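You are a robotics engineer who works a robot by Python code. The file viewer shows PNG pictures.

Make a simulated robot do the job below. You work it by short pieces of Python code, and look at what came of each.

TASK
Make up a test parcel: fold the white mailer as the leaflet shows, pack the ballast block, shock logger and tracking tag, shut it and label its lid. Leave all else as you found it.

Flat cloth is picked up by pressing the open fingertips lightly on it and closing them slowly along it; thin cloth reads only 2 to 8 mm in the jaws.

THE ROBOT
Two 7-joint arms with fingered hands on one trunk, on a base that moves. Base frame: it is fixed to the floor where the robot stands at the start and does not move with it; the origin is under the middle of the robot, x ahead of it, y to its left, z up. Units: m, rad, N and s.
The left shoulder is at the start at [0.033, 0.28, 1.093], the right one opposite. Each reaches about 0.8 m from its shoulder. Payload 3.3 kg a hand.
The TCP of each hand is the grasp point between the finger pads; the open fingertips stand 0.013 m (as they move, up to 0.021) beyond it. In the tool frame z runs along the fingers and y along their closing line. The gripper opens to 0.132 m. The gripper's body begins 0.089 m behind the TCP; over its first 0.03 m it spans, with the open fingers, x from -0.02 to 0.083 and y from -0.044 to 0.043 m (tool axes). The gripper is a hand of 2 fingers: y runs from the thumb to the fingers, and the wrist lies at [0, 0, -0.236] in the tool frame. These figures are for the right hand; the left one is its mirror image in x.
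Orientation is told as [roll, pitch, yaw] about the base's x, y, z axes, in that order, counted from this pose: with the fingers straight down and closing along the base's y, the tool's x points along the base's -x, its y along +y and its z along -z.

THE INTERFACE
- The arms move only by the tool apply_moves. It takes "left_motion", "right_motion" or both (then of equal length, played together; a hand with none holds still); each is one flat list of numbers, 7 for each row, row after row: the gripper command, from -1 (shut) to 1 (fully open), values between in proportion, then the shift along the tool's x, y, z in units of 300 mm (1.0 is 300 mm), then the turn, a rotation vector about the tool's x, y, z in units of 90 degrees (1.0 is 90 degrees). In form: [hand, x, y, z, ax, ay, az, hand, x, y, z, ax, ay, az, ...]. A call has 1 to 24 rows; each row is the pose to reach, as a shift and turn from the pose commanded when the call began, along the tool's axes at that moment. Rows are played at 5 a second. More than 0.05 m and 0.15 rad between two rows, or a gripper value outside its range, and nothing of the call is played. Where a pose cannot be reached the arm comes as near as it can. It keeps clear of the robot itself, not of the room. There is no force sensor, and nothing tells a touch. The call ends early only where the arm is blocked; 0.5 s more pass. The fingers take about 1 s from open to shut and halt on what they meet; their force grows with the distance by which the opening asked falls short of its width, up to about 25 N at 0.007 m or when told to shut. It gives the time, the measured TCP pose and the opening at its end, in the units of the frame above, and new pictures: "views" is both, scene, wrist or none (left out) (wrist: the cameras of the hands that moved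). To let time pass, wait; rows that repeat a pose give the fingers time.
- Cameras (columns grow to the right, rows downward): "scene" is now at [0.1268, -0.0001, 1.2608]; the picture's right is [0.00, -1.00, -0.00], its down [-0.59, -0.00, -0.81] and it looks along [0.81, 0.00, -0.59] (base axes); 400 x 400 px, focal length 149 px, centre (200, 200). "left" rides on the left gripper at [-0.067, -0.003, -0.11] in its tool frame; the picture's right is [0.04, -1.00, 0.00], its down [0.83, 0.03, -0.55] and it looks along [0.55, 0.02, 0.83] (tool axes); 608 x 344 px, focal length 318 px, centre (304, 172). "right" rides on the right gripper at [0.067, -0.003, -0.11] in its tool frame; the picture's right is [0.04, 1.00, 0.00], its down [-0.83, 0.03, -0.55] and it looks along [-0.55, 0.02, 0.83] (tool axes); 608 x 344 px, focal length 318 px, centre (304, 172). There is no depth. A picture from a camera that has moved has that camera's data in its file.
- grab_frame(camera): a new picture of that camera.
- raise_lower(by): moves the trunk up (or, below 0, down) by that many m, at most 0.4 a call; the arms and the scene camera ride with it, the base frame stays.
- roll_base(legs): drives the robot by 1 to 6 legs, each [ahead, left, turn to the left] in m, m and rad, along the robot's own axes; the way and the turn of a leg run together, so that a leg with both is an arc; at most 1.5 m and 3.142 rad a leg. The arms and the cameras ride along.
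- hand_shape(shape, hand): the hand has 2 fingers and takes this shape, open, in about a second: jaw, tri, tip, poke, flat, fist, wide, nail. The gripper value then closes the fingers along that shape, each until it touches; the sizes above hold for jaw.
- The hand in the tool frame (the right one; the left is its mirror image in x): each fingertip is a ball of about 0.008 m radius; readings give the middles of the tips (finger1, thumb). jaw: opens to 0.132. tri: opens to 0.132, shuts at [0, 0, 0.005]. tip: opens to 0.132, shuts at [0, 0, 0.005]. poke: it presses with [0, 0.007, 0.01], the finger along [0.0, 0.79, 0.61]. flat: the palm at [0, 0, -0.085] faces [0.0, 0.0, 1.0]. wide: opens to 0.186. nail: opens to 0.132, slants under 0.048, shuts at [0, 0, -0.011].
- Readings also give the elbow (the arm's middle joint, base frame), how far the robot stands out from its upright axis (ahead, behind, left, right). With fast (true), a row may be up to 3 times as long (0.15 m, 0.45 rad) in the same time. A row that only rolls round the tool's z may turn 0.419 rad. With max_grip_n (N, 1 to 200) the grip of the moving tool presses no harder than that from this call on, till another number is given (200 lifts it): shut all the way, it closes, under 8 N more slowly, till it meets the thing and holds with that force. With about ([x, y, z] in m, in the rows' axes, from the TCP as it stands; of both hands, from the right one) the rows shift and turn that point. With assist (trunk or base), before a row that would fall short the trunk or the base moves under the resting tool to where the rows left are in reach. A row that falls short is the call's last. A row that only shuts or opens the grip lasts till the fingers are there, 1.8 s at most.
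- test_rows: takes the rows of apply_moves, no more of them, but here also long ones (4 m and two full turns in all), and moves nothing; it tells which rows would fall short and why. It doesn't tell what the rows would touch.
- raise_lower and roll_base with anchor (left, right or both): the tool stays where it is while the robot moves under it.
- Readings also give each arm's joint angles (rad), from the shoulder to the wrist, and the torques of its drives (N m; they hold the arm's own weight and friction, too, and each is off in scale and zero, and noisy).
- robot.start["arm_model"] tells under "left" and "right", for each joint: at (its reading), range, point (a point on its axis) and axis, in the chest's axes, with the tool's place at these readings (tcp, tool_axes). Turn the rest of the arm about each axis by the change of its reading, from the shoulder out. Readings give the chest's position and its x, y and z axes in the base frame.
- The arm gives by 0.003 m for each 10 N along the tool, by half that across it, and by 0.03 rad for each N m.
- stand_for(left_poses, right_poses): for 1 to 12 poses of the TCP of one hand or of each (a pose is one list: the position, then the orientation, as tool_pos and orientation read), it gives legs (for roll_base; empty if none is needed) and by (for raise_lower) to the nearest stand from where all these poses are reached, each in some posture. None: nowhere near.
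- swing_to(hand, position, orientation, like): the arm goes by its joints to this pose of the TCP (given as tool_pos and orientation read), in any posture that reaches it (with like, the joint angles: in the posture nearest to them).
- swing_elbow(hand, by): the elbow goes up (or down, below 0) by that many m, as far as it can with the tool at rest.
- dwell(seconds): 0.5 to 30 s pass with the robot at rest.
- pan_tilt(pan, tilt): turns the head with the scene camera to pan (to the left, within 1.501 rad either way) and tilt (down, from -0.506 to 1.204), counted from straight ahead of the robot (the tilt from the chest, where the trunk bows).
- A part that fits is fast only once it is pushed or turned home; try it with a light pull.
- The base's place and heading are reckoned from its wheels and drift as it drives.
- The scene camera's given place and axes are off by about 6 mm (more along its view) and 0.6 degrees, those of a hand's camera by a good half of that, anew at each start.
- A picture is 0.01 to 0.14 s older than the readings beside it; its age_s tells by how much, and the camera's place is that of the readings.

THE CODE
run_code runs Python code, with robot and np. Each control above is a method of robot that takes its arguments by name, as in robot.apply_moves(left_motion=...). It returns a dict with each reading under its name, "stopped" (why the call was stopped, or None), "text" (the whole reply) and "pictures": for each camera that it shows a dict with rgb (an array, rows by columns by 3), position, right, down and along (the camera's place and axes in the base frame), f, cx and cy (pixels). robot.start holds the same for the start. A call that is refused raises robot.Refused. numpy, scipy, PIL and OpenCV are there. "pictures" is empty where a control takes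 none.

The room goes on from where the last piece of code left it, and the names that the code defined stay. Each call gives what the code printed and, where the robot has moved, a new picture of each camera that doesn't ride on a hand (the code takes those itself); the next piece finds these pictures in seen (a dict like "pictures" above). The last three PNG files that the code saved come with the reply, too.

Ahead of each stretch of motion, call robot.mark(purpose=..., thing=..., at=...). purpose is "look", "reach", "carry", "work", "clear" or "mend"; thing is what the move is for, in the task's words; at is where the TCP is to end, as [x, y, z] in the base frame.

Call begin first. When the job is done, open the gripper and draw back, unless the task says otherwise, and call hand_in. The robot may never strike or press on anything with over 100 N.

Request:
begin()

```text
The code runs in /workdir/runs/start0.
time: 0.0
left_tool_pos: [0.3279, 0.1116, 0.9168]
left_orientation: [-0.001, 0.003, 0.001]
left_width: 0.1321
left_shape: jaw
left_fingertips: [[-0.0012, 0.0738, 0.0044], [-0.0003, -0.0752, 0.0052]]
left_joint angles: [2.112, 0.22, -1.607, 1.941, -1.461, 0.456, -1.403]
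left_joint torques: [11.59, 1.71, 5.52, -1.04, -0.16, -0.07, 0.04]
left_elbow: [0.2922, 0.316, 1.2232]
right_tool_pos: [0.2555, -0.1223, 0.988]
right_orientation: [0.0, 0.0, 0.0]
right_width: 0.1321
right_shape: jaw
right_fingertips: [[-0.0003, 0.0733, 0.0043], [-0.0003, -0.0736, 0.0048]]
right_joint angles: [2.311, 0.288, -1.401, 2.169, -1.457, 0.731, 1.983]
right_joint torques: [7.07, -0.22, 3.17, -3.8, 0.05, -0.02, 0.03]
right_elbow: [0.2502, -0.3371, 1.276]
trunk travel left (down, up): [-0.375, 0.386]
robot x, y, heading: [-0.0017, -0.0021, 0.004]
stands out: [0.419, 0.28, 0.369, 0.399]
chest position: [0.0171, 0.0002, 1.0932]
chest axes: [[0.9977, 0.0, -0.0671], [0.0, 1.0, 0.0001], [0.0671, -0.0001, 0.9977]]
head pan, tilt: [0.0, 0.628]
at 0 s; pictures: scene
```

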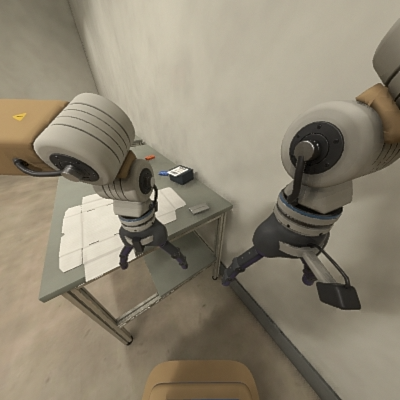

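```python
from PIL import Image
import json
print(robot.start.keys())
print(robot.start['text'] if 'text' in robot.start else '')
print(robot.start['arm_model'])
def save(p,name,s=1):
    im=Image.fromarray(p['rgb'])
    if s!=1: im=im.resize((int(im.width*s),int(im.height*s)),Image.LANCZOS)
    im.save(name)
P={}
for c,s in (('scene',3),('left',2),('right',2)):
    r=robot.grab_frame(camera=c)
    p=r['pictures'][c]; P[c]=p
    print({k:v for k,v in p.items() if k!='rgb'})
    save(p,c+'.png',s)
```

```text
dict_keys(['stopped', 'text', 'time', 'left_tool_pos', 'left_orientation', 'left_width', 'left_shape', 'left_fingertips', 'left_joint angles', 'left_joint torques', 'left_elbow', 'right_tool_pos', 'right_orientation', 'right_width', 'right_shape', 'right_fingertips', 'right_joint angles', 'right_joint torques', 'right_elbow', 'trunk travel left (down, up)', 'robot x, y, heading', 'stands out', 'chest position', 'chest axes', 'head pan, tilt', 'pictures', 'arm_model'])
time: 0.0
left_tool_pos: [0.3279, 0.1116, 0.9168]
left_orientation: [-0.001, 0.003, 0.001]
left_width: 0.1321
left_shape: jaw
left_fingertips: [[-0.0012, 0.0738, 0.0044], [-0.0003, -0.0752, 0.0052]]
left_joint angles: [2.112, 0.22, -1.607, 1.941, -1.461, 0.456, -1.403]
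left_joint torques: [11.59, 1.71, 5.52, -1.04, -0.16, -0.07, 0.04]
left_elbow: [0.2922, 0.316, 1.2232]
right_tool_pos: [0.2555, -0.1223, 0.988]
right_orientation: [0.0, 0.0, 0.0]
right_width: 0.1321
right_shape: jaw
right_fingertips: [[-0.0003, 0.0733, 0.0043], [-0.0003, -0.0736, 0.0048]]
right_joint angles: [2.311, 0.288, -1.401, 2.169, -1.457, 0.731, 1.983]
right_joint torques: [7.07, -0.22, 3.17, -3.8, 0.05, -0.02, 0.03]
right_elbow: [0.2502, -0.3371, 1.276]
trunk travel left (down, up): [-0.375, 0.386]
robot x, y, heading: [-0.0017, -0.0021, 0.004]
stands out: [0.419, 0.28, 0.369, 0.399]
chest position: [0.0171, 0.0002, 1.0932]
chest axes: [[0.9977, 0.0, -0.0671], [0.0, 1.0, 0.0001], [0.0671, -0.0001, 0.9977]]
head pan, tilt: [0.0, 0.628]
{'left': {'at': [2.11202, 0.22009, -1.60797, 1.9415, -1.46032, 0.45623, -1.40307], 'range': [[-1.15192, 2.96706], [-0.40143, 2.56563], [-2.56563, 2.56563], [0.03491, 2.51327], [-1.46608, 1.46608], [-2.00713, 2.00713], [-3.00197, 3.00197]], 'point': [[0.016, 0.2143, 0.0007], [0.016, 0.2803, 0.0007], [0.0889, 0.2994, 0.0449], [0.2648, 0.3163, 0.1503], [0.2671, 0.1164, 0.1432], [0.3022, 0.1113, 0.082], [0.306, 0.1113, 0.0271]], 'axis': [[0.0, -1.0, 0.0001], [-0.5183, 0.0001, 0.8552], [-0.8346, -0.2184, -0.5058], [0.511, 0.0361, -0.8588], [-0.8524, 0.1498, -0.5009], [0.1662, 0.986, 0.0119], [-0.0695, -0.0004, 0.9976]], 'slides': [False, False, False, False, False, False, False], 'tcp': [0.3186, 0.1114, -0.1538], 'tool_axes': [[-0.9976, -0.0003, -0.0695], [-0.0003, 1.0, 0.0003], [0.0695, 0.0004, -0.9976]]}, 'right': {'at': [2.31082, 0.28798, -1.4008, 2.16944, -1.4577, 0.73077, 1.98304], 'range': [[-1.15192, 2.96706], [-0.40143, 2.56563], [-2.56563, 2.56563], [0.03491, 2.51327], [-1.46608, 1.46608], [-2.00713, 2.00713], [-3.00197, 3.00197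]], 'point': [[0.016, -0.214, 0.0008], [0.016, -0.2801, 0.0008], [0.0776, -0.3049, 0.0575], [0.2241, -0.336, 0.1987], [0.1783, -0.1413, 0.1978], [0.2251, -0.1224, 0.1482], [0.2289, -0.1224, 0.0934]], 'axis': [[0.0, -1.0, 0.0001], [0.677, -0.0001, -0.736], [0.7056, -0.284, 0.6492], [-0.7026, -0.1621, 0.6928], [0.6345, 0.298, 0.7132], [-0.3992, 0.9164, -0.0277], [0.0693, 0.0, -0.9976]], 'slides': [False, False, False, False, False, False, False], 'tcp': [0.2415, -0.1224, -0.0875], 'tool_axes': [[-0.9976, 0.0005, -0.0693], [0.0005, 1.0, 0.0001], [0.0693, 0.0, -0.9976]]}}
{'position': array([ 1.2680e-01, -1.0000e-04,  1.2608e+00]), 'right': array([ 4.e-04, -1.e+00, -1.e-04]), 'down': array([-5.902e-01, -2.000e-04, -8.073e-01]), 'along': array([ 8.073e-01,  4.000e-04, -5.902e-01]), 'f': 149.2, 'cx': 200.0, 'cy': 200.0, 'age_s': 0.027}
{'position': array([0.3975, 0.1083, 1.0282]), 'right': array([-0.0404, -0.9992, -0.0013]), 'down': array([-0.8316,  0.0329,  0.5544]), 'along': array([-0.5539,  0.0236, -0.8322]), 'f': 318.4, 'cx': 304.0, 'cy': 172.0, 'age_s': 0.034}
{'position': array([ 0.19  , -0.125 ,  1.0975]), 'right': array([-4.060e-02,  9.992e-01,  2.000e-04]), 'down': array([0.8339, 0.0339, 0.5509]), 'along': array([ 0.5504,  0.0225, -0.8345]), 'f': 318.4, 'cx': 304.0, 'cy': 172.0, 'age_s': 0.033}
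at 0 s; pictures: scene.png, left.png, right.png
```

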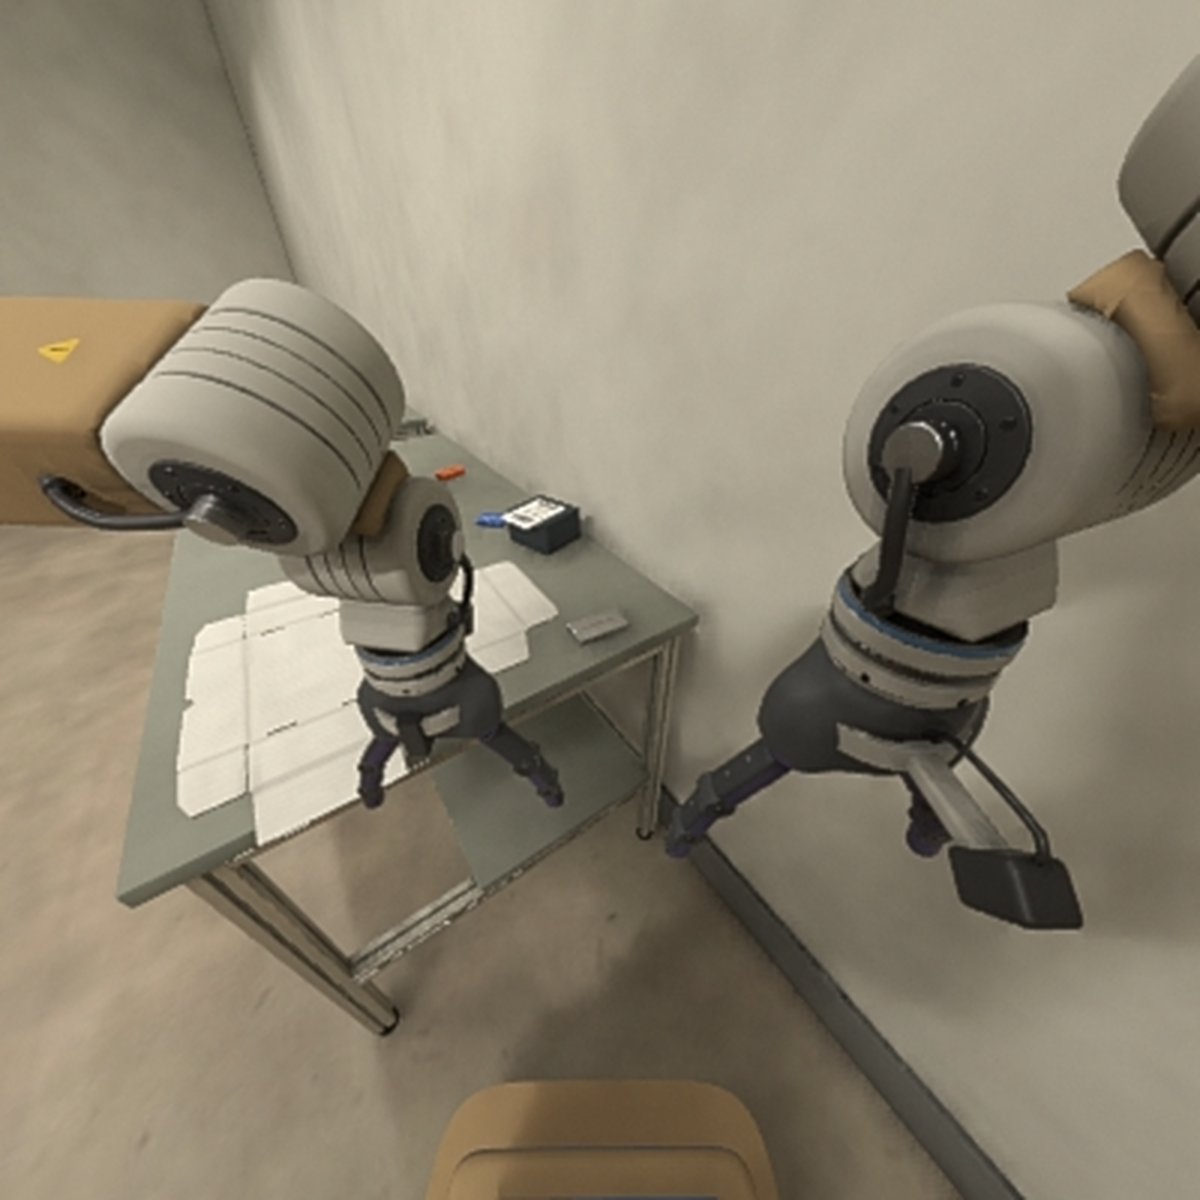

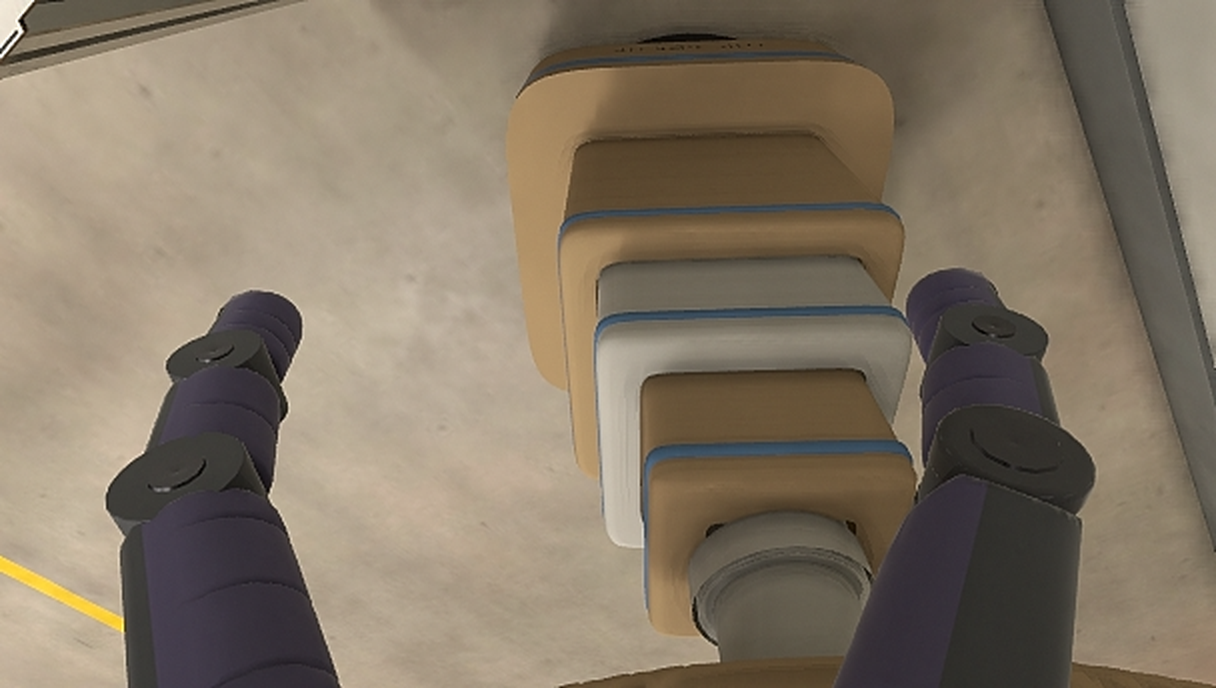

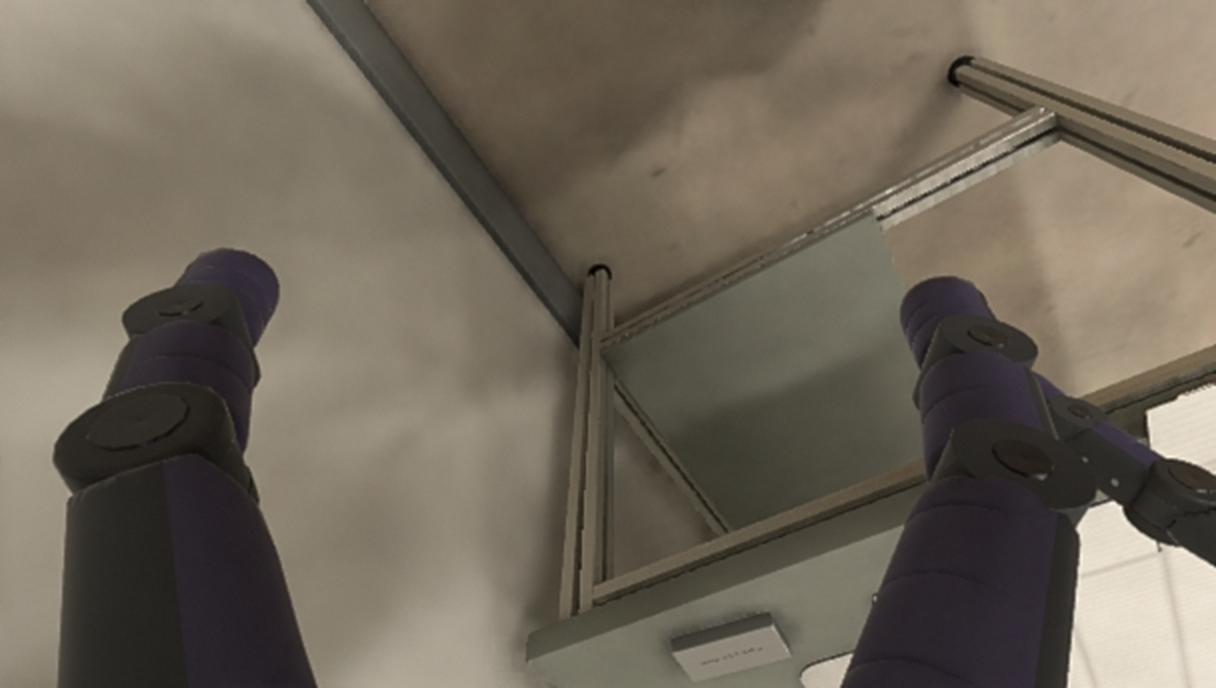

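```python
def ray(p,u,v):
    d=np.array(p['along'])+np.array(p['right'])*(u-p['cx'])/p['f']+np.array(p['down'])*(v-p['cy'])/p['f']
    return np.array(p['position']),d/np.linalg.norm(d)
def onz(p,u,v,z):
    o,d=ray(p,u,v); return o+d*(z-o[2])/d[2]
def proj(p,X):
    X=np.asarray(X,float)-p['position']
    a=X@p['along']
    return np.stack([p['cx']+p['f']*(X@p['right'])/a,p['cy']+p['f']*(X@p['down'])/a],-1)
def tri(obs):
    A=np.zeros((3,3));b=np.zeros(3)
    for p,u,v in obs:
        o,d=ray(p,u,v);M=np.eye(3)-np.outer(d,d);A+=M;b+=M@o
    X=np.linalg.solve(A,b)
    return X,[np.round(proj(p,X)-(u,v),1) for p,u,v in obs]
np.set_printoptions(precision=4,suppress=True,linewidth=150)
s=P['scene'];r_=P['right']
print(onz(s,390/3,1028/3,0),onz(s,646/3,835/3,0),onz(r_,960/2,70/2,0),onz(r_,598/2,270/2,0))
print(tri([(s,697/3,617/3),(r_,527/2,660/2)]))
for z in (0.7,0.75,0.8):
    print(z,onz(s,118/3,893/3,z),onz(s,697/3,617/3,z),onz(s,180/3,530/3,z),onz(s,425/3,425/3,z))
robot.mark(purpose='look',thing='table with the mailer and leaflet',at=[0.33,0.11,0.92])
r=robot.pan_tilt(pan=0.8,tilt=0.55)
p=r['pictures']['scene'];P['s2']=p;save(p,'scene.png',3)
```

```text
[0.3515 0.4344 0.    ] [ 0.7453 -0.1275  0.    ] [0.3633 0.4489 0.    ] [ 0.7447 -0.1215  0.    ]
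(array([ 0.7486, -0.1734,  0.7716]), [array([ 0.4, -0.4]), array([ 1.3, -1.3])])
0.7 [0.3376 0.5399 0.7   ] [ 0.8358 -0.1955  0.7   ] [1.214  1.1349 0.7   ] [2.247  0.7996 0.7   ]
0.75 [0.3188 0.4918 0.75  ] [ 0.7726 -0.1781  0.75  ] [1.117  1.0337 0.75  ] [2.058  0.7283 0.75  ]
0.8 [0.3    0.4436 0.8   ] [ 0.7094 -0.1606  0.8   ] [1.0201 0.9325 0.8   ] [1.8689 0.657  0.8   ]
at 2 s; pictures: scene, scene.png
```

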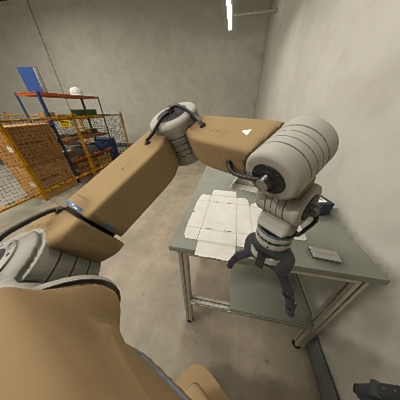

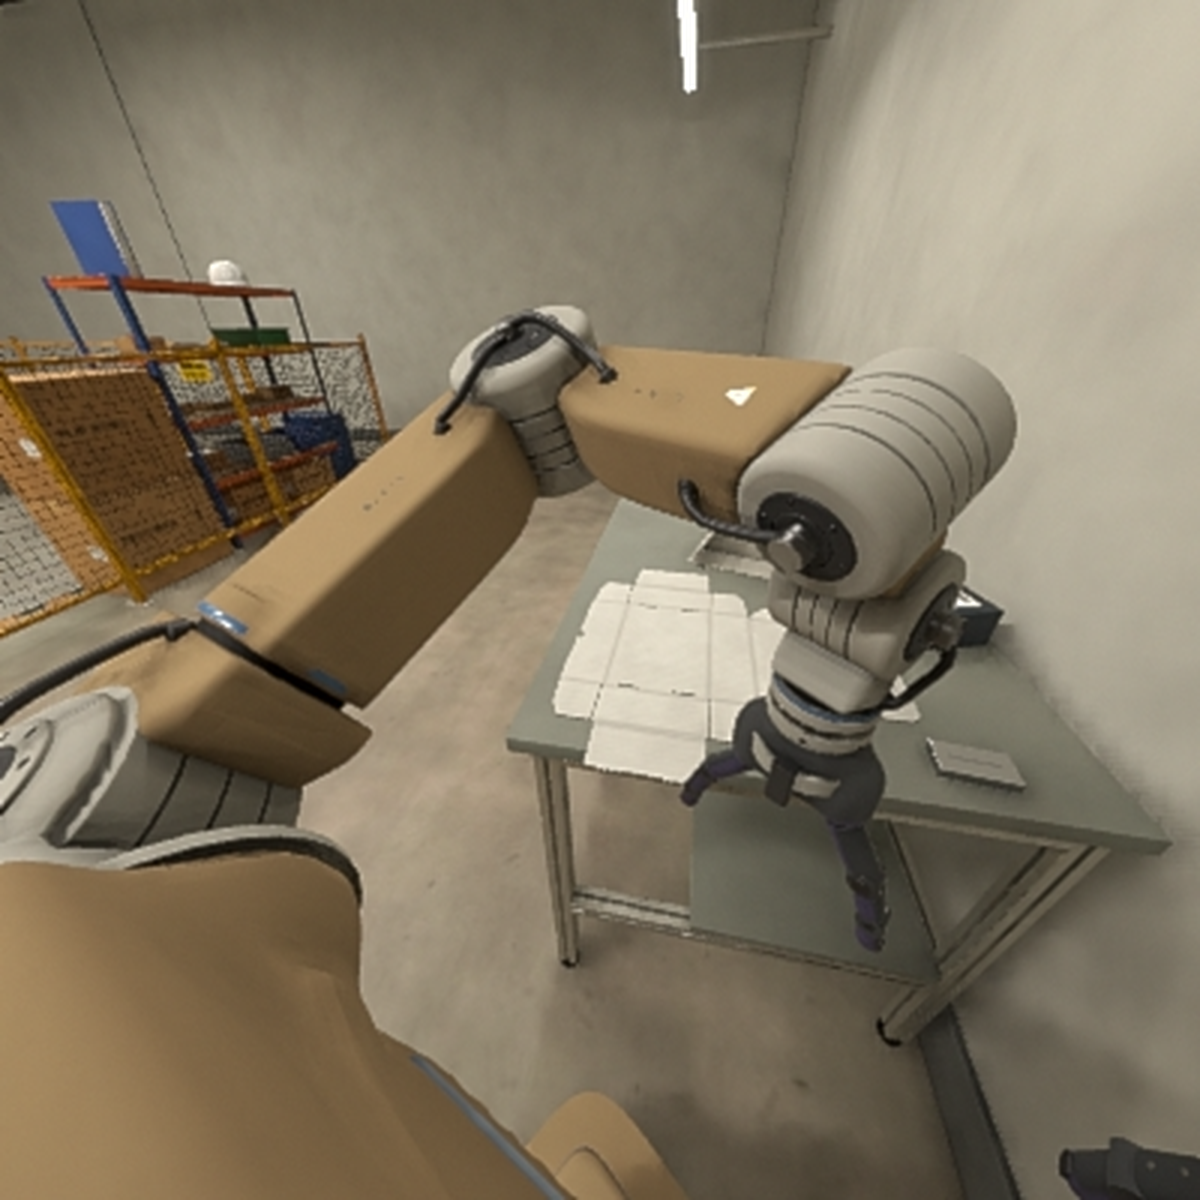

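```python
s2=P['s2']
Z=0.772
for n,(u,v) in dict(tFR=(508,738),tBR=(1170,843),tFL=(620,500),b1=(600,685),b2=(710,700),b3=(710,612),b4=(630,603),o1=(585,766),o2=(637,570),fw=(553,712),fw2=(605,583),leaf=(690,560),ball=(975,765),lid=(918,720)).items():
    print(n,onz(s2,u/3,v/3,Z))
for n,(u,v) in dict(tFR=(118,893),tBR=(697,617),red=(450,475),blue=(490,520),disp=(545,553),ball=(598,632),lid=(557,613),lid2=(512,562)).items():
    print(n,onz(s,u/3,v/3,Z))
print(onz(s2,569/3,963/3,0),onz(s2,892/3,1040/3,0))
```

```text
tFR [0.3092 0.4699 0.772 ]
tBR [ 0.7538 -0.173   0.772 ]
tFL [1.1436 1.0473 0.772 ]
b1 [0.4774 0.4571 0.772 ]
b2 [0.5755 0.3139 0.772 ]
b3 [0.7855 0.4555 0.772 ]
b4 [0.6955 0.5916 0.772 ]
o1 [0.355  0.3597 0.772 ]
o2 [0.8155 0.6793 0.772 ]
fw [0.3859 0.4642 0.772 ]
fw2 [0.7178 0.6881 0.772 ]
leaf [0.9477 0.623  0.772 ]
ball [0.7235 0.0019 0.772 ]
lid [0.7587 0.0775 0.772 ]
tFR [0.3106 0.4706 0.772 ]
tBR [ 0.7448 -0.1704  0.772 ]
red [1.4295 0.4496 0.772 ]
blue [1.1273 0.2698 0.772 ]
disp [0.9674 0.1191 0.772 ]
ball [0.704  0.0036 0.772 ]
lid [0.7562 0.0767 0.772 ]
lid2 [0.9302 0.1845 0.772 ]
[0.3548 0.4377 0.    ] [ 0.7492 -0.1305  0.    ]
at 2 s; pictures: none, as the robot has not moved
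```

```python
from scipy.spatial.transform import Rotation as Rot
TH=-0.966; O=np.array([0.310,0.470,0.])
Rz=lambda a: Rot.from_euler('z',a).as_matrix()
RW=Rz(TH)
def w2b(p): return O+RW@np.asarray(p,float)
def b2w(p): return RW.T@(np.asarray(p,float)-O)
def twist(p0,h0,p1,h1):
    d=Rz(h0)[:2,:2].T@(np.array(p1[:2])-np.array(p0[:2])); th=h1-h0
    if abs(th)<1e-6: return [float(d[0]),float(d[1]),0.]
    V=np.array([[np.sin(th),-(1-np.cos(th))],[1-np.cos(th),np.sin(th)]])/th
    v=np.linalg.solve(V,d); return [float(v[0]),float(v[1]),float(th)]
x,y,h=r['robot x, y, heading']
p1=w2b([-0.45,-0.33,0])
leg=twist([x,y],h,p1,TH)
print(p1,leg)
for t in np.linspace(0,1,6):
    th=leg[2]*t+1e-9
    V=np.array([[np.sin(th),-(1-np.cos(th))],[1-np.cos(th),np.sin(th)]])/th
    q=V@np.array(leg[:2])*t
    print(b2w([q[0],q[1],0]))
robot.mark(purpose='reach',thing='white mailer (drive to the front of the table)',at=w2b([-0.05,0.45,0.92]).tolist())
robot.pan_tilt(pan=0.0,tilt=0.8)
r=robot.roll_base(legs=[leg])
print(r['text']); x,y,h=r['robot x, y, heading']; print(b2w([x,y,0]))
p=r['pictures']['scene'];P['s3']=p;save(p,'scene.png',3)
```

```text
[-0.2173  0.6525  0.    ] [-0.5139584891267447, 0.4999676619747881, -0.97]
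[ 0.2104 -0.5223  0.    ]
[ 0.0679 -0.5362  0.    ]
[-0.0746 -0.5224  0.    ]
[-0.2118 -0.4813  0.    ]
[-0.3385 -0.4146  0.    ]
[-0.45   -0.3248  0.    ]
time: 7.0
left_tool_pos: [0.0637, 0.4511, 0.9156]
left_orientation: [0.0, 0.003, -0.993]
left_width: 0.1321
left_shape: jaw
left_fingertips: [[-0.0012, 0.0738, 0.0044], [-0.0003, -0.0752, 0.0052]]
left_joint angles: [2.11, 0.218, -1.611, 1.936, -1.461, 0.456, -1.408]
left_joint torques: [12.01, 2.24, 5.78, -0.91, -0.16, -0.08, 0.08]
left_elbow: [0.2146, 0.5915, 1.225]
right_tool_pos: [-0.1701, 0.3847, 0.9873]
right_orientation: [-0.001, 0.003, -0.993]
right_width: 0.1321
right_shape: jaw
right_fingertips: [[-0.0003, 0.0733, 0.0043], [-0.0003, -0.0736, 0.0048]]
right_joint angles: [2.309, 0.288, -1.405, 2.164, -1.459, 0.73, 1.977]
right_joint torques: [7.28, -0.06, 3.36, -3.55, 0.08, -0.01, 0.07]
right_elbow: [-0.3482, 0.2686, 1.278]
trunk travel left (down, up): [-0.375, 0.386]
robot x, y, heading: [-0.2103, 0.6669, -0.991]
stands out: [0.42, 0.306, 0.369, 0.399]
chest position: [-0.1979, 0.6504, 1.0935]
chest axes: [[0.5451, -0.8357, -0.0663], [0.8376, 0.5464, -0.0003], [0.0365, -0.0554, 0.9978]]
head pan, tilt: [-0.002, 0.801]
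cut short: leg 1
[-0.4578 -0.3161  0.    ]
at 7 s; pictures: scene, scene.png
```

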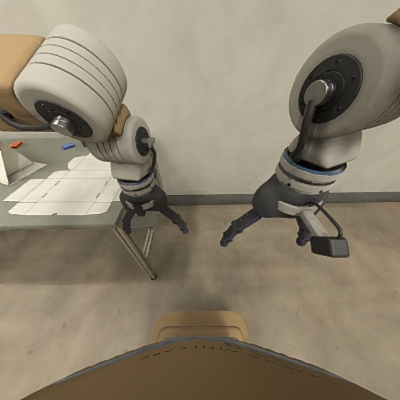

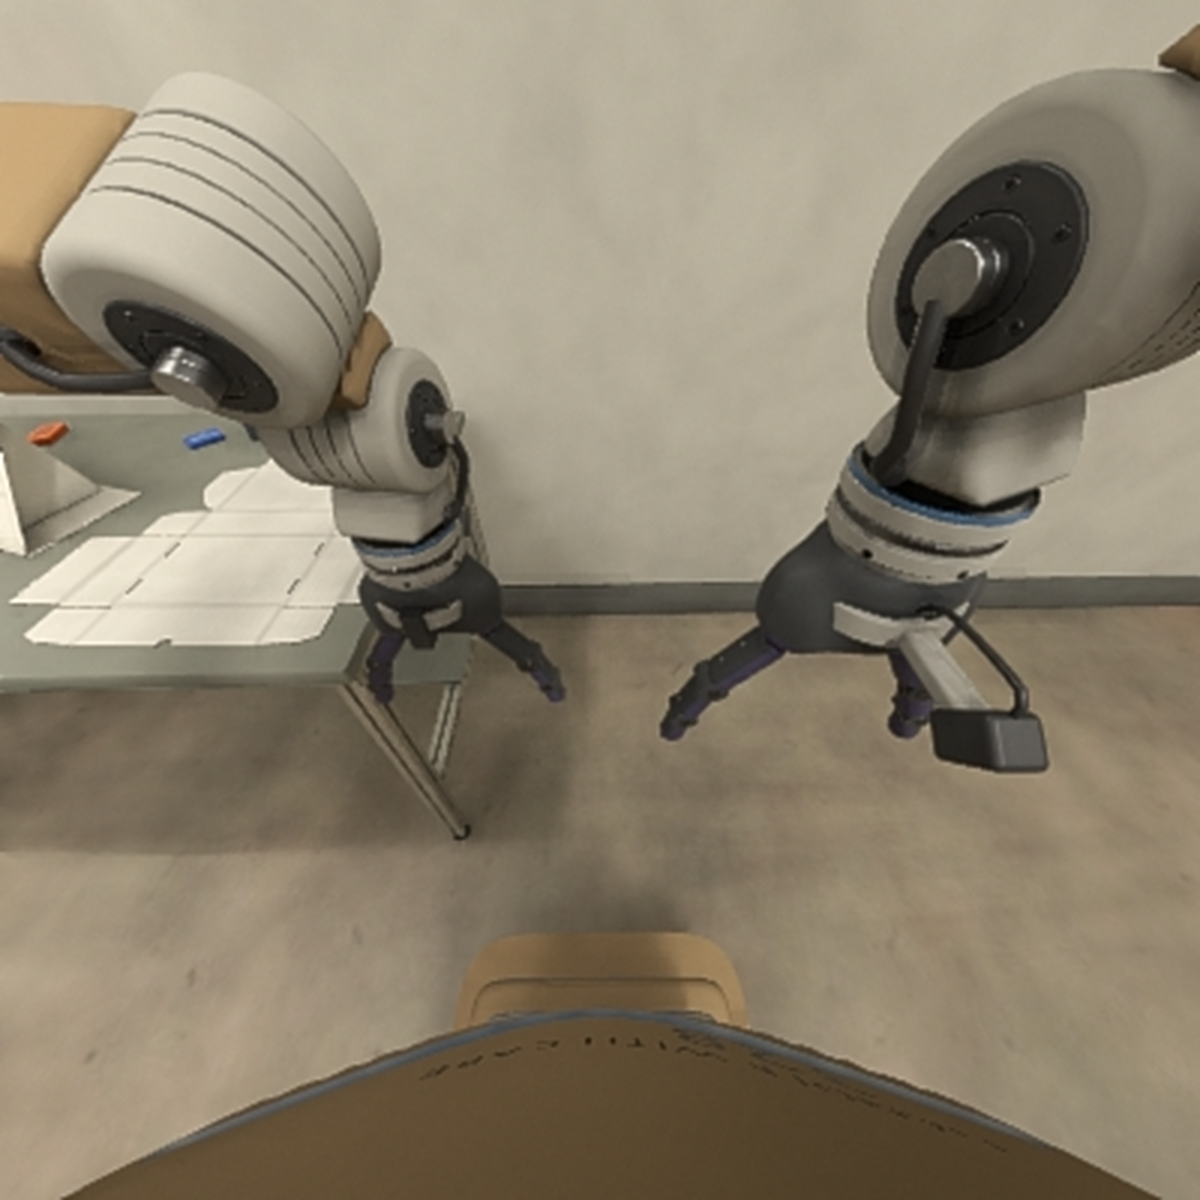

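```python
print(r['stopped'], {k:v for k,v in r.items() if k not in('pictures','text')})
for c,s_ in (('left',2),('right',2)):
    p=robot.grab_frame(camera=c)['pictures'][c]; P[c+'3']=p
    save(p,c+'.png',s_)
s3=P['s3']
for n,(u,v) in dict(tFR=(345,674),tF=(0,680),foot=(462,835),b1=(272,607),b4=(110,606),b2=(335,538),b3=(180,537),leafF=(25,557),leafB=(140,494),red=(48,436),blue=(204,440),wall=(600,613),wall2=(1150,606)).items():
    print(n,b2w(onz(s3,u/3,v/3,0 if n in('foot','wall','wall2') else Z)))
```

```text
None {'stopped': None, 'time': 7.0, 'left_tool_pos': [0.0637, 0.4511, 0.9156], 'left_orientation': [0.0, 0.003, -0.993], 'left_width': 0.1321, 'left_shape': 'jaw', 'left_fingertips': [[-0.0012, 0.0738, 0.0044], [-0.0003, -0.0752, 0.0052]], 'left_joint angles': [2.11, 0.218, -1.611, 1.936, -1.461, 0.456, -1.408], 'left_joint torques': [12.01, 2.24, 5.78, -0.91, -0.16, -0.08, 0.08], 'left_elbow': [0.2146, 0.5915, 1.225], 'right_tool_pos': [-0.1701, 0.3847, 0.9873], 'right_orientation': [-0.001, 0.003, -0.993], 'right_width': 0.1321, 'right_shape': 'jaw', 'right_fingertips': [[-0.0003, 0.0733, 0.0043], [-0.0003, -0.0736, 0.0048]], 'right_joint angles': [2.309, 0.288, -1.405, 2.164, -1.459, 0.73, 1.977], 'right_joint torques': [7.28, -0.06, 3.36, -3.55, 0.08, -0.01, 0.07], 'right_elbow': [-0.3482, 0.2686, 1.278], 'trunk travel left (down, up)': [-0.375, 0.386], 'robot x, y, heading': [-0.2103, 0.6669, -0.991], 'stands out': [0.42, 0.306, 0.369, 0.399], 'chest position': [-0.1979, 0.6504, 1.0935], 'chest axes': [[0.5451, -0.8357, -0.0663], [0.8376, 0.5464, -0.0003], [0.0365, -0.0554, 0.9978]], 'head pan, tilt': [-0.002, 0.801], 'cut short': 'leg 1'}
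tFR [-0.0018 -0.0038  0.772 ]
tF [0.001  0.4251 0.772 ]
foot [0.0362 0.0258 0.    ]
b1 [0.1186 0.1446 0.772 ]
b4 [0.1271 0.3804 0.772 ]
b2 [0.2781 0.1148 0.772 ]
b3 [0.2881 0.3793 0.772 ]
leafF [0.242  0.5977 0.772 ]
leafB [0.4242 0.5375 0.772 ]
red [0.6718 0.9091 0.772 ]
blue [0.6426 0.5436 0.772 ]
wall [ 0.7963 -0.3496  0.    ]
wall2 [ 0.7748 -2.4508  0.    ]
at 7 s; pictures: left.png, right.png
```

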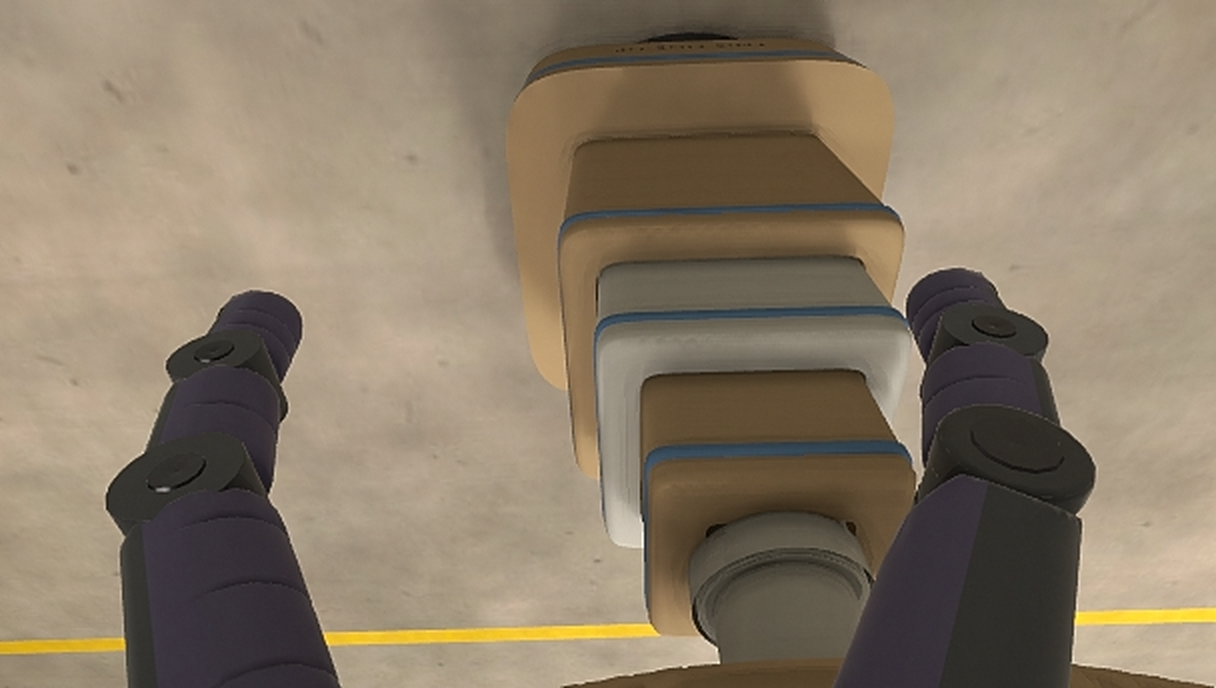

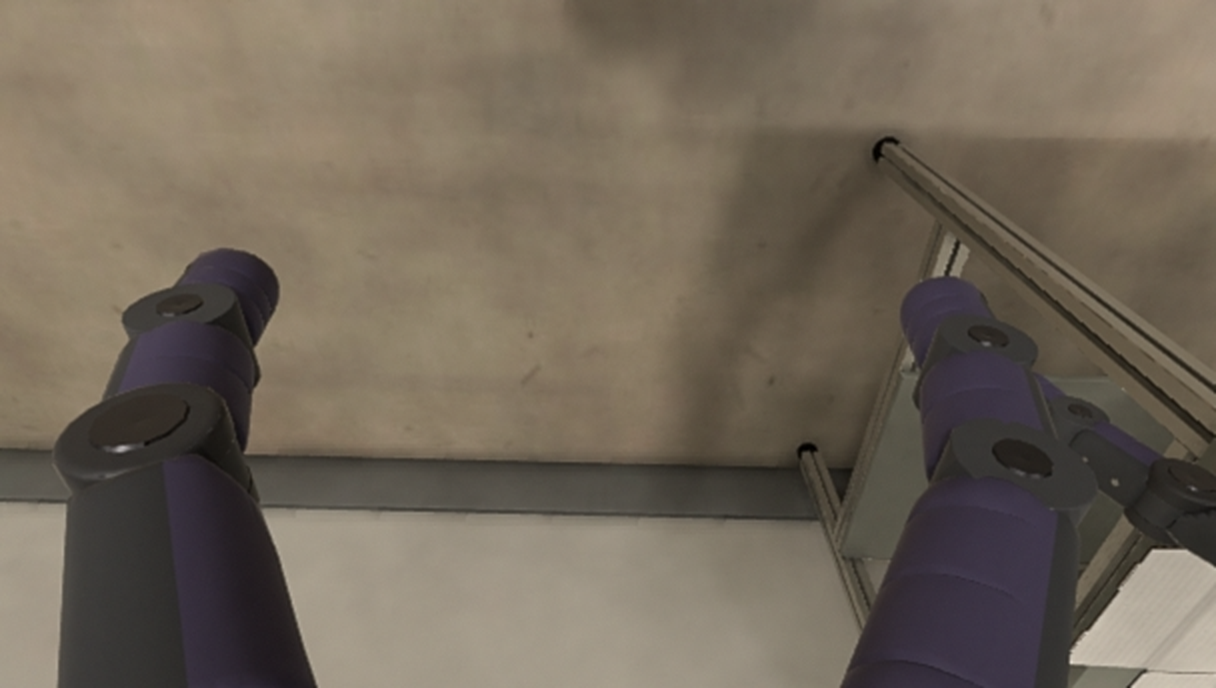

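```python
x,y,h=r['robot x, y, heading']
p1=w2b([-0.36,0.33,0])
leg=twist([x,y],h,p1,TH)
print(leg)
robot.mark(purpose='reach',thing='white mailer (drive to the front of the table)',at=w2b([-0.03,0.44,0.92]).tolist())
r=robot.roll_base(legs=[leg])
print(r['text']); x,y,h=r['robot x, y, heading']; print(b2w([x,y,0]))
p=r['pictures']['scene'];P['s4']=p;save(p,'scene.png',3)
for c,s_ in (('right',2),):
    p=robot.grab_frame(camera=c)['pictures'][c]; P[c+'4']=p
    save(p,c+'.png',s_)
```

```text
[0.08973246702250504, 0.6472408556561932, 0.025000000000000022]
time: 10.7
left_tool_pos: [0.6667, 0.7484, 0.916]
left_orientation: [0.001, 0.003, -0.965]
left_width: 0.1321
left_shape: jaw
left_fingertips: [[-0.0012, 0.0738, 0.0044], [-0.0003, -0.0752, 0.0052]]
left_joint angles: [2.112, 0.22, -1.607, 1.941, -1.461, 0.457, -1.403]
left_joint torques: [11.2, 2.24, 5.34, -1.0, -0.15, -0.12, -0.02]
left_elbow: [0.8156, 0.8963, 1.2235]
right_tool_pos: [0.432, 0.6736, 0.988]
right_orientation: [0.0, 0.002, -0.966]
right_width: 0.1321
right_shape: jaw
right_fingertips: [[-0.0003, 0.0733, 0.0043], [-0.0003, -0.0736, 0.0048]]
right_joint angles: [2.311, 0.288, -1.401, 2.169, -1.457, 0.731, 1.981]
right_joint torques: [7.28, -0.77, 2.99, -4.13, 0.06, -0.08, 0.02]
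right_elbow: [0.2564, 0.5505, 1.2761]
trunk travel left (down, up): [-0.375, 0.386]
robot x, y, heading: [0.3861, 0.9545, -0.965]
stands out: [0.42, 0.307, 0.368, 0.4]
chest position: [0.3985, 0.9407, 1.0934]
chest axes: [[0.5681, -0.8202, -0.067], [0.8221, 0.5693, 0.0008], [0.0375, -0.0555, 0.9978]]
head pan, tilt: [-0.002, 0.801]
[-0.3553  0.3381  0.    ]
at 11 s; pictures: scene, scene.png, right.png
```

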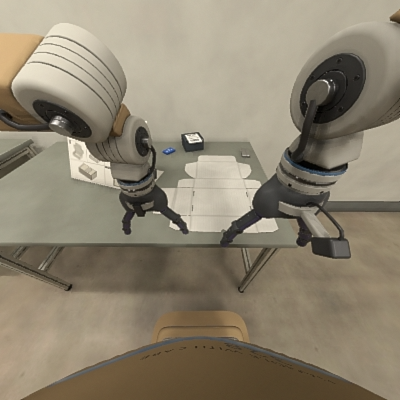

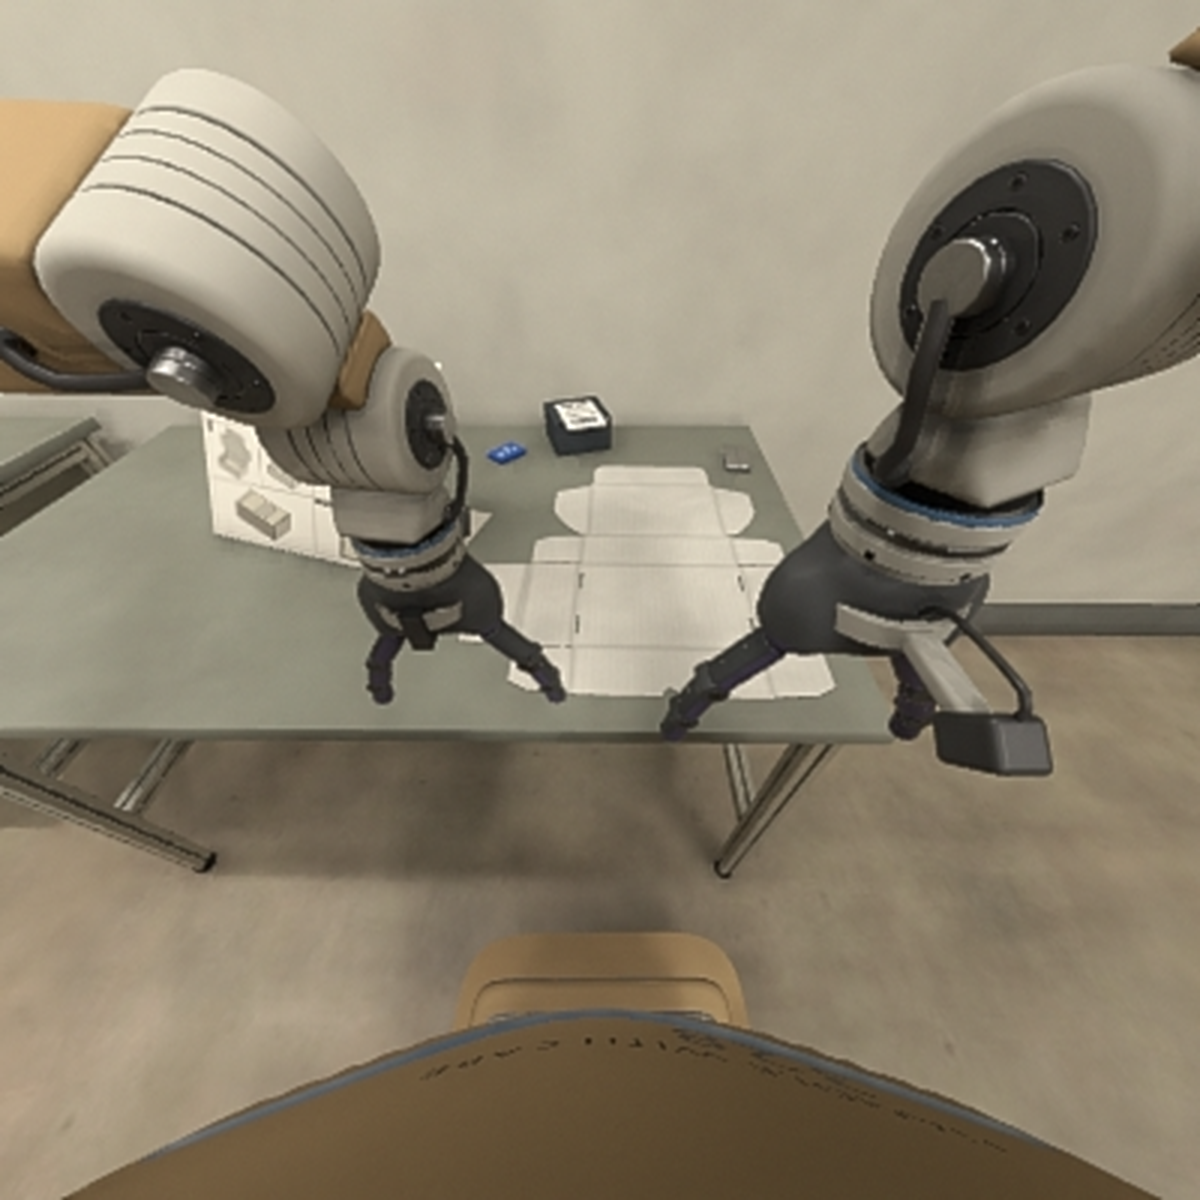

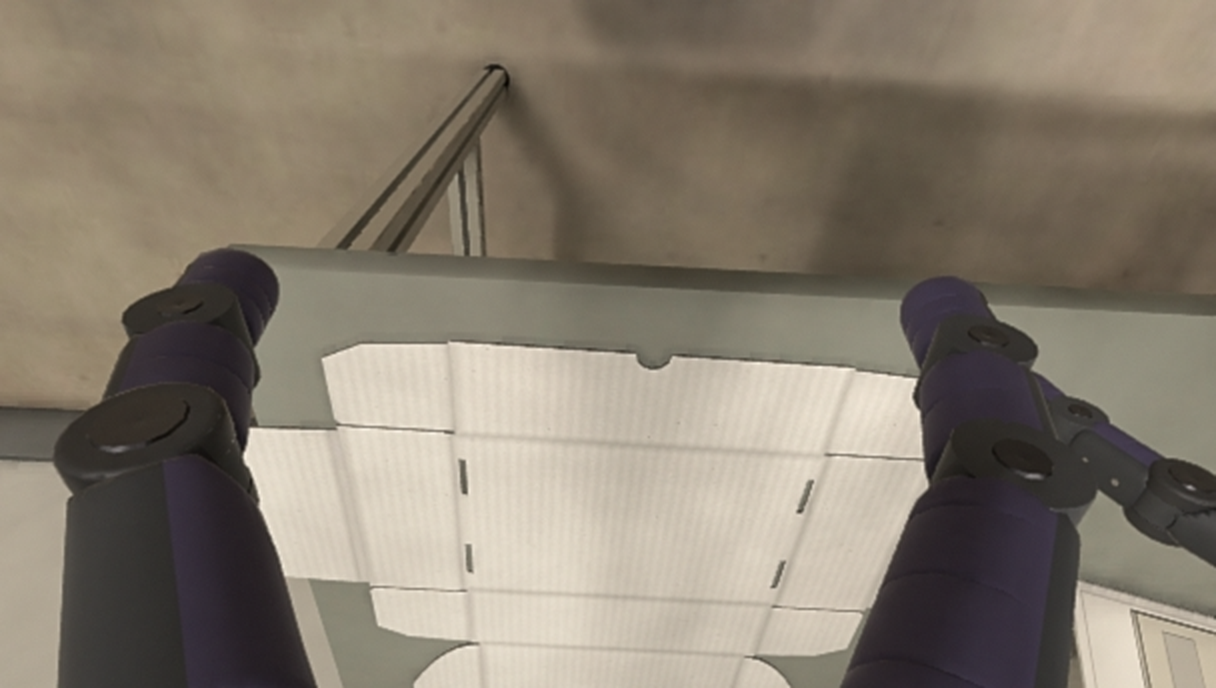

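```python
lib='''
import numpy as np
from scipy.spatial.transform import Rotation as Rot, Slerp
R0=np.diag([-1.,1,-1])
def ori2R(o): return Rot.from_euler('xyz',o).as_matrix()@R0
def R2ori(R): return Rot.from_matrix(R@R0.T).as_euler('xyz')
def rv(v): return Rot.from_rotvec(v).as_matrix()
'''
exec(lib)
AM=robot.start['arm_model']
S=dict(r)
def upd(r):
    for k,v in r.items():
        if k not in('pictures','text'): S[k]=v
    return r
def chest(S=S):
    return RW.T@np.array(S['chest axes']).T, b2w(S['chest position'])
def fk_c(h,q):
    m=AM[h];R=np.eye(3);t=np.zeros(3);pts=[];axs=[]
    for i in range(7):
        a=np.array(m['axis'][i]);a=a/np.linalg.norm(a);p=np.array(m['point'][i])
        pts.append(R@p+t);axs.append(R@a)
        Ri=rv(a*(q[i]-m['at'][i]))
        t=R@(p-Ri@p)+t;R=R@Ri
    return R@np.array(m['tcp'])+t,R@np.array(m['tool_axes']).T,np.array(pts),np.array(axs)
def fk(h,q,C=None):
    Rc,pc=C or chest()
    p,R,pts,axs=fk_c(h,q)
    return Rc@p+pc,Rc@R,pts@Rc.T+pc,axs@Rc.T
def pose(h):
    return b2w(S[h+'_tool_pos']),RW.T@ori2R(S[h+'_orientation'])
def ik(h,p,R,q0,C=None,it=80,mar=0.03,null=0.0):
    C=C or chest();q=np.array(q0,float);rg=np.array(AM[h]['range']);lo=rg[:,0]+mar;hi=rg[:,1]-mar
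    for k in range(it):
        pp,RR,pts,axs=fk(h,q,C)
        e=np.r_[p-pp,0.25*Rot.from_matrix(R@RR.T).as_rotvec()]
        if np.linalg.norm(e)<2e-4 and k>0: break
        J=np.vstack([np.cross(axs,pp-pts).T,0.25*axs.T])
        free=np.ones(7,bool)
        for _ in range(3):
            Jf=J*free
            dq=Jf.T@np.linalg.solve(Jf@Jf.T+2e-4*np.eye(6),e)
            bad=((q<=lo+1e-6)&(dq<0))|((q>=hi-1e-6)&(dq>0))
            if not bad.any(): break
            free&=~bad
        n=np.abs(dq).max()
        if n>0.3: dq*=0.3/n
        q=np.clip(q+dq,lo,hi)
    return q,np.linalg.norm(e)
for h in('left','right'):
    print(pose(h)); print(fk(h,S[h+'_joint angles'])[:3])
s4=P['s4']
for n,(u,v) in dict(leafL=(213,533),leafR=(360,567),disp=(582,455),blue=(506,455),ball=(737,467),b1=(757,648),b4=(573,646),b2=(741,566),b3=(580,565),back=(586,536),lid=(592,486),tuck=(600,466),tF=(0,730),tF2=(890,737),tBR=(749,427),tBL=(167,427)).items():
    print(n,b2w(onz(s4,u/3,v/3,Z)))
r4=P['right4']
for (a,b) in [((757,648),(455,433)),((573,646),(826,455)),((741,566),(468,590)),((580,565),(775,606))]:
    X,e=tri([(s4,a[0]/3,a[1]/3),(r4,b[0]/2,b[1]/2)]);print(b2w(X),e)
```

```text
(array([-0.0262,  0.4517,  0.916 ]), array([[-1.   , -0.001, -0.003],
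       [-0.001,  1.   ,  0.001],
       [ 0.003,  0.001, -1.   ]]))
(array([-0.0295,  0.4521,  0.9189]), array([[-1.    , -0.0015,  0.0021],
       [-0.0015,  1.    ,  0.0009],
       [-0.0021,  0.0008, -1.0001]]), array([[-0.3211,  0.5547,  1.0932],
       [-0.3211,  0.6207,  1.0933],
       [-0.2454,  0.6399,  1.1325],
       [-0.0629,  0.6569,  1.2259],
       [-0.0609,  0.457 ,  1.2187],
       [-0.03  ,  0.4519,  1.1553],
       [-0.0299,  0.4519,  1.1003]]))
(array([-0.0981,  0.2161,  0.988 ]), array([[-1.   , -0.   , -0.002],
       [-0.   ,  1.   , -0.   ],
       [ 0.002, -0.   , -1.   ]]))
(array([-0.1017,  0.2185,  0.9899]), array([[-1.    , -0.0024,  0.002 ],
       [-0.0025,  1.    ,  0.0013],
       [-0.0019,  0.0014, -1.    ]]), array([[-0.3207,  0.1265,  1.093 ],
       [-0.3206,  0.0604,  1.0929],
       [-0.2554,  0.0356,  1.1453],
       [-0.0997,  0.0045,  1.2764],
       [-0.1456,  0.1992,  1.2788],
       [-0.1022,  0.2182,  1.2262],
       [-0.1021,  0.2183,  1.1712]]))
leafL [0.3817 1.0052 0.772 ]
leafR [0.2941 0.7199 0.772 ]
disp [0.6514 0.3785 0.772 ]
blue [0.6516 0.5409 0.772 ]
ball [0.601  0.0582 0.772 ]
b1 [0.1323 0.1311 0.772 ]
b4 [0.1359 0.3762 0.772 ]
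b2 [0.2959 0.1167 0.772 ]
b3 [0.2985 0.3719 0.772 ]
back [0.3727 0.3639 0.772 ]
lid [0.5295 0.3556 0.772 ]
tuck [0.6054 0.34   0.772 ]
tF [0.0144 1.0296 0.772 ]
tF2 [0.0052 0.0113 0.772 ]
tBR [ 0.783  -0.0086  0.772 ]
tBL [0.7855 1.3554 0.772 ]
[0.1769 0.1059 0.7133] [array([-0.1,  0.2]), array([-0.3,  0.5])]
[0.1335 0.3763 0.7732] [array([-0.1,  0.3]), array([-0.2,  0.8])]
[0.2953 0.1173 0.7717] [array([-0.1,  0.1]), array([-0.4,  0.4])]
[0.2939 0.3708 0.7779] [array([ 0.1, -0.3]), array([ 0.4, -0.8])]
at 11 s; pictures: none, as the robot has not moved
```

```python
def unit(v): v=np.asarray(v,float); return v/np.linalg.norm(v)
def Rzy(z,y):
    z=unit(z);y=np.asarray(y,float);y=unit(y-z*(y@z));return np.c_[np.cross(y,z),y,z]
def Rzx(z,x):
    z=unit(z);x=np.asarray(x,float);x=unit(x-z*(x@z));return np.c_[x,np.cross(z,x),z]
CMD={h:list(pose(h))+[1.0] for h in('left','right')}
def sync(h=None):
    for k in ([h] if h else ['left','right']):
        CMD[k][0],CMD[k][1]=pose(k)
def ang(A,B): return np.linalg.norm(Rot.from_matrix(A.T@B).as_rotvec())
def lerp(a,b,t):
    return [a[0]+(b[0]-a[0])*t,a[1]@rv(Rot.from_matrix(a[1].T@b[1]).as_rotvec()*t),a[2]+(b[2]-a[2])*t]
def fill(w,prev):
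    w=list(w)+[None]*(3-len(w))
    return [np.array(prev[0] if w[0] is None else w[0],float),prev[1] if w[1] is None else w[1],prev[2] if w[2] is None else w[2]]
def plan(segs,start=None):
    # segs: list of dict(left=(p,R,g),right=(p,R,g),v=step,w=turn step,n=rows)
    cur={h:list((start or CMD)[h]) for h in CMD};rows={h:[] for h in CMD};used=set()
    for s in segs:
        tg={h:(fill(s[h],cur[h]) if h in s else cur[h]) for h in cur}
        used|={h for h in cur if h in s}
        n=s.get('n',1)
        for h in cur:
            n=max(n,int(np.ceil(np.linalg.norm(tg[h][0]-cur[h][0])/s.get('v',0.04)-1e-6)),int(np.ceil(ang(tg[h][1],cur[h][1])/s.get('w',0.14)-1e-6)))
        for i in range(1,n+1):
            for h in cur: rows[h].append(lerp(cur[h],tg[h],i/n))
        cur=tg
    return {h:rows[h] for h in used}
def enc(rows,c):
    out=[]
    for p,R,g in rows:
        out+=[float(np.clip(g,-1,1))]+list(map(float,c[1].T@(p-c[0])/0.3))+list(map(float,Rot.from_matrix(c[1].T@R).as_rotvec()/(np.pi/2)))
    return out
def status():
    for h in('left','right'):
        p,R=pose(h)
        print(h,'p',p,'err',np.round((p-CMD[h][0])*1000,1),'aerr %.3f'%ang(R,CMD[h][1]),'w',S[h+'_width'],'q',S[h+'_joint angles'],'tq',S[h+'_joint torques'])
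def play(rows,**kw):
    N=len(next(iter(rows.values())));i=0
    while i<N:
        n=min(24,N-i)
        while max(ang(CMD[h][1],x[1]) for h in rows for x in rows[h][i:i+n])>2.9: n-=1
        a={h+'_motion':enc(rows[h][i:i+n],CMD[h]) for h in rows}
        r=upd(robot.apply_moves(**a,**kw))
        for h in rows: CMD[h]=list(rows[h][i+n-1])
        extra={k:v for k,v in r.items() if k not in robot.start}
        if r['stopped'] or extra:
            print('STOP',r['stopped'],extra,'chunk from',i); status(); return r
        i+=n
    return r
def go(*segs,**kw): return play(plan(segs),**kw)
def test(rows):
    N=len(next(iter(rows.values())))
    idx=np.unique(np.linspace(0,N-1,min(N,24)).round().astype(int))
    r=robot.test_rows(**{h+'_motion':enc([rows[h][i] for i in idx],CMD[h]) for h in rows})
    print(r['text'])
def sim(rows,q0=None,C=None,pr=True):
    out={}
    for h in rows:
        q=np.array((q0 or {}).get(h,S[h+'_joint angles']));es=[];qs=[]
        for p,R,g in rows[h]:
            q,e=ik(h,p,R,q,C);es.append(e);qs.append(q)
        out[h]=np.array(qs)
        if pr: print(h,'maxerr %.4f at %d/%d'%(max(es),np.argmax(es),len(es)),'qend',np.round(q,2))
    return out
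def cam(c,name=None,s=2,flip=False):
    p=dict(robot.grab_frame(camera=c)['pictures'][c])
    p['position']=b2w(p['position'])
    for k in('right','down','along'): p[k]=RW.T@np.array(p[k])
    if name: P[name]=p
    if s: save(p,c+'.png',s)
    return p
def mark(purpose,thing,at): robot.mark(purpose=purpose,thing=thing,at=[float(x) for x in w2b(at)])
CAMP={'left':np.array([-0.067,-0.003,-0.11]),'right':np.array([0.067,-0.003,-0.11])}
def lookpose(h,c,t,up=(0,0,1),flip=False):
    sg=1 if h=='left' else -1
    al=unit([0.55*sg,0.02,0.83]);dn=np.array([0.83*sg,0.03,-0.55])
    A=Rzy(al,dn);B=Rzy(np.array(t)-np.array(c),np.array(up)*(1 if flip else -1))
    R=B@A.T;return np.array(c)-R@CAMP[h],R
for flip in(False,True):
  for c in([-0.03,0.72,1.02],[-0.03,0.8,1.05],[-0.05,0.75,1.1]):
    p,R=lookpose('left',c,[0.34,0.8,0.89],flip=flip)
    print(flip,p,R[:,2]);rows=plan([dict(left=(p,R))]);sim(rows);print(len(rows['left']))
```

```text
False [0.0904 0.7466 0.9828] [0.9459 0.2044 0.252 ]
left maxerr 0.0737 at 8/14 qend [ 2.07  0.96 -2.54  2.46 -1.11 -1.98 -1.4 ]
14
False [0.0901 0.8006 1.0034] [ 0.9843 -0.0001  0.1764]
left maxerr 0.0857 at 12/13 qend [ 2.94  2.22 -2.28  2.48 -0.89 -0.6  -2.97]
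13
False [0.0649 0.7653 1.0437] [0.9874 0.1265 0.0948]
left maxerr 0.0819 at 8/12 qend [ 2.94  2.11 -2.34  2.48 -0.8  -0.67 -2.97]
12
True [0.0876 0.7448 0.9736] [ 0.595   0.1287 -0.7934]
left maxerr 0.2373 at 20/21 qend [ 2.03 -0.01 -2.54  2.48 -1.44 -0.7  -2.97]
21
True [0.0862 0.7994 0.9944] [ 0.5456  0.0001 -0.838 ]
left maxerr 0.3381 at 22/23 qend [ 1.92  0.15 -2.54  2.48 -1.44 -0.91 -2.97]
23
True [0.0604 0.7636 1.035 ] [ 0.4709  0.0605 -0.8801]
left maxerr 0.2889 at 21/22 qend [ 2.94 -0.37 -2.54  2.48 -0.85 -0.09 -2.97]
22
at 11 s; pictures: none, as the robot has not moved
```

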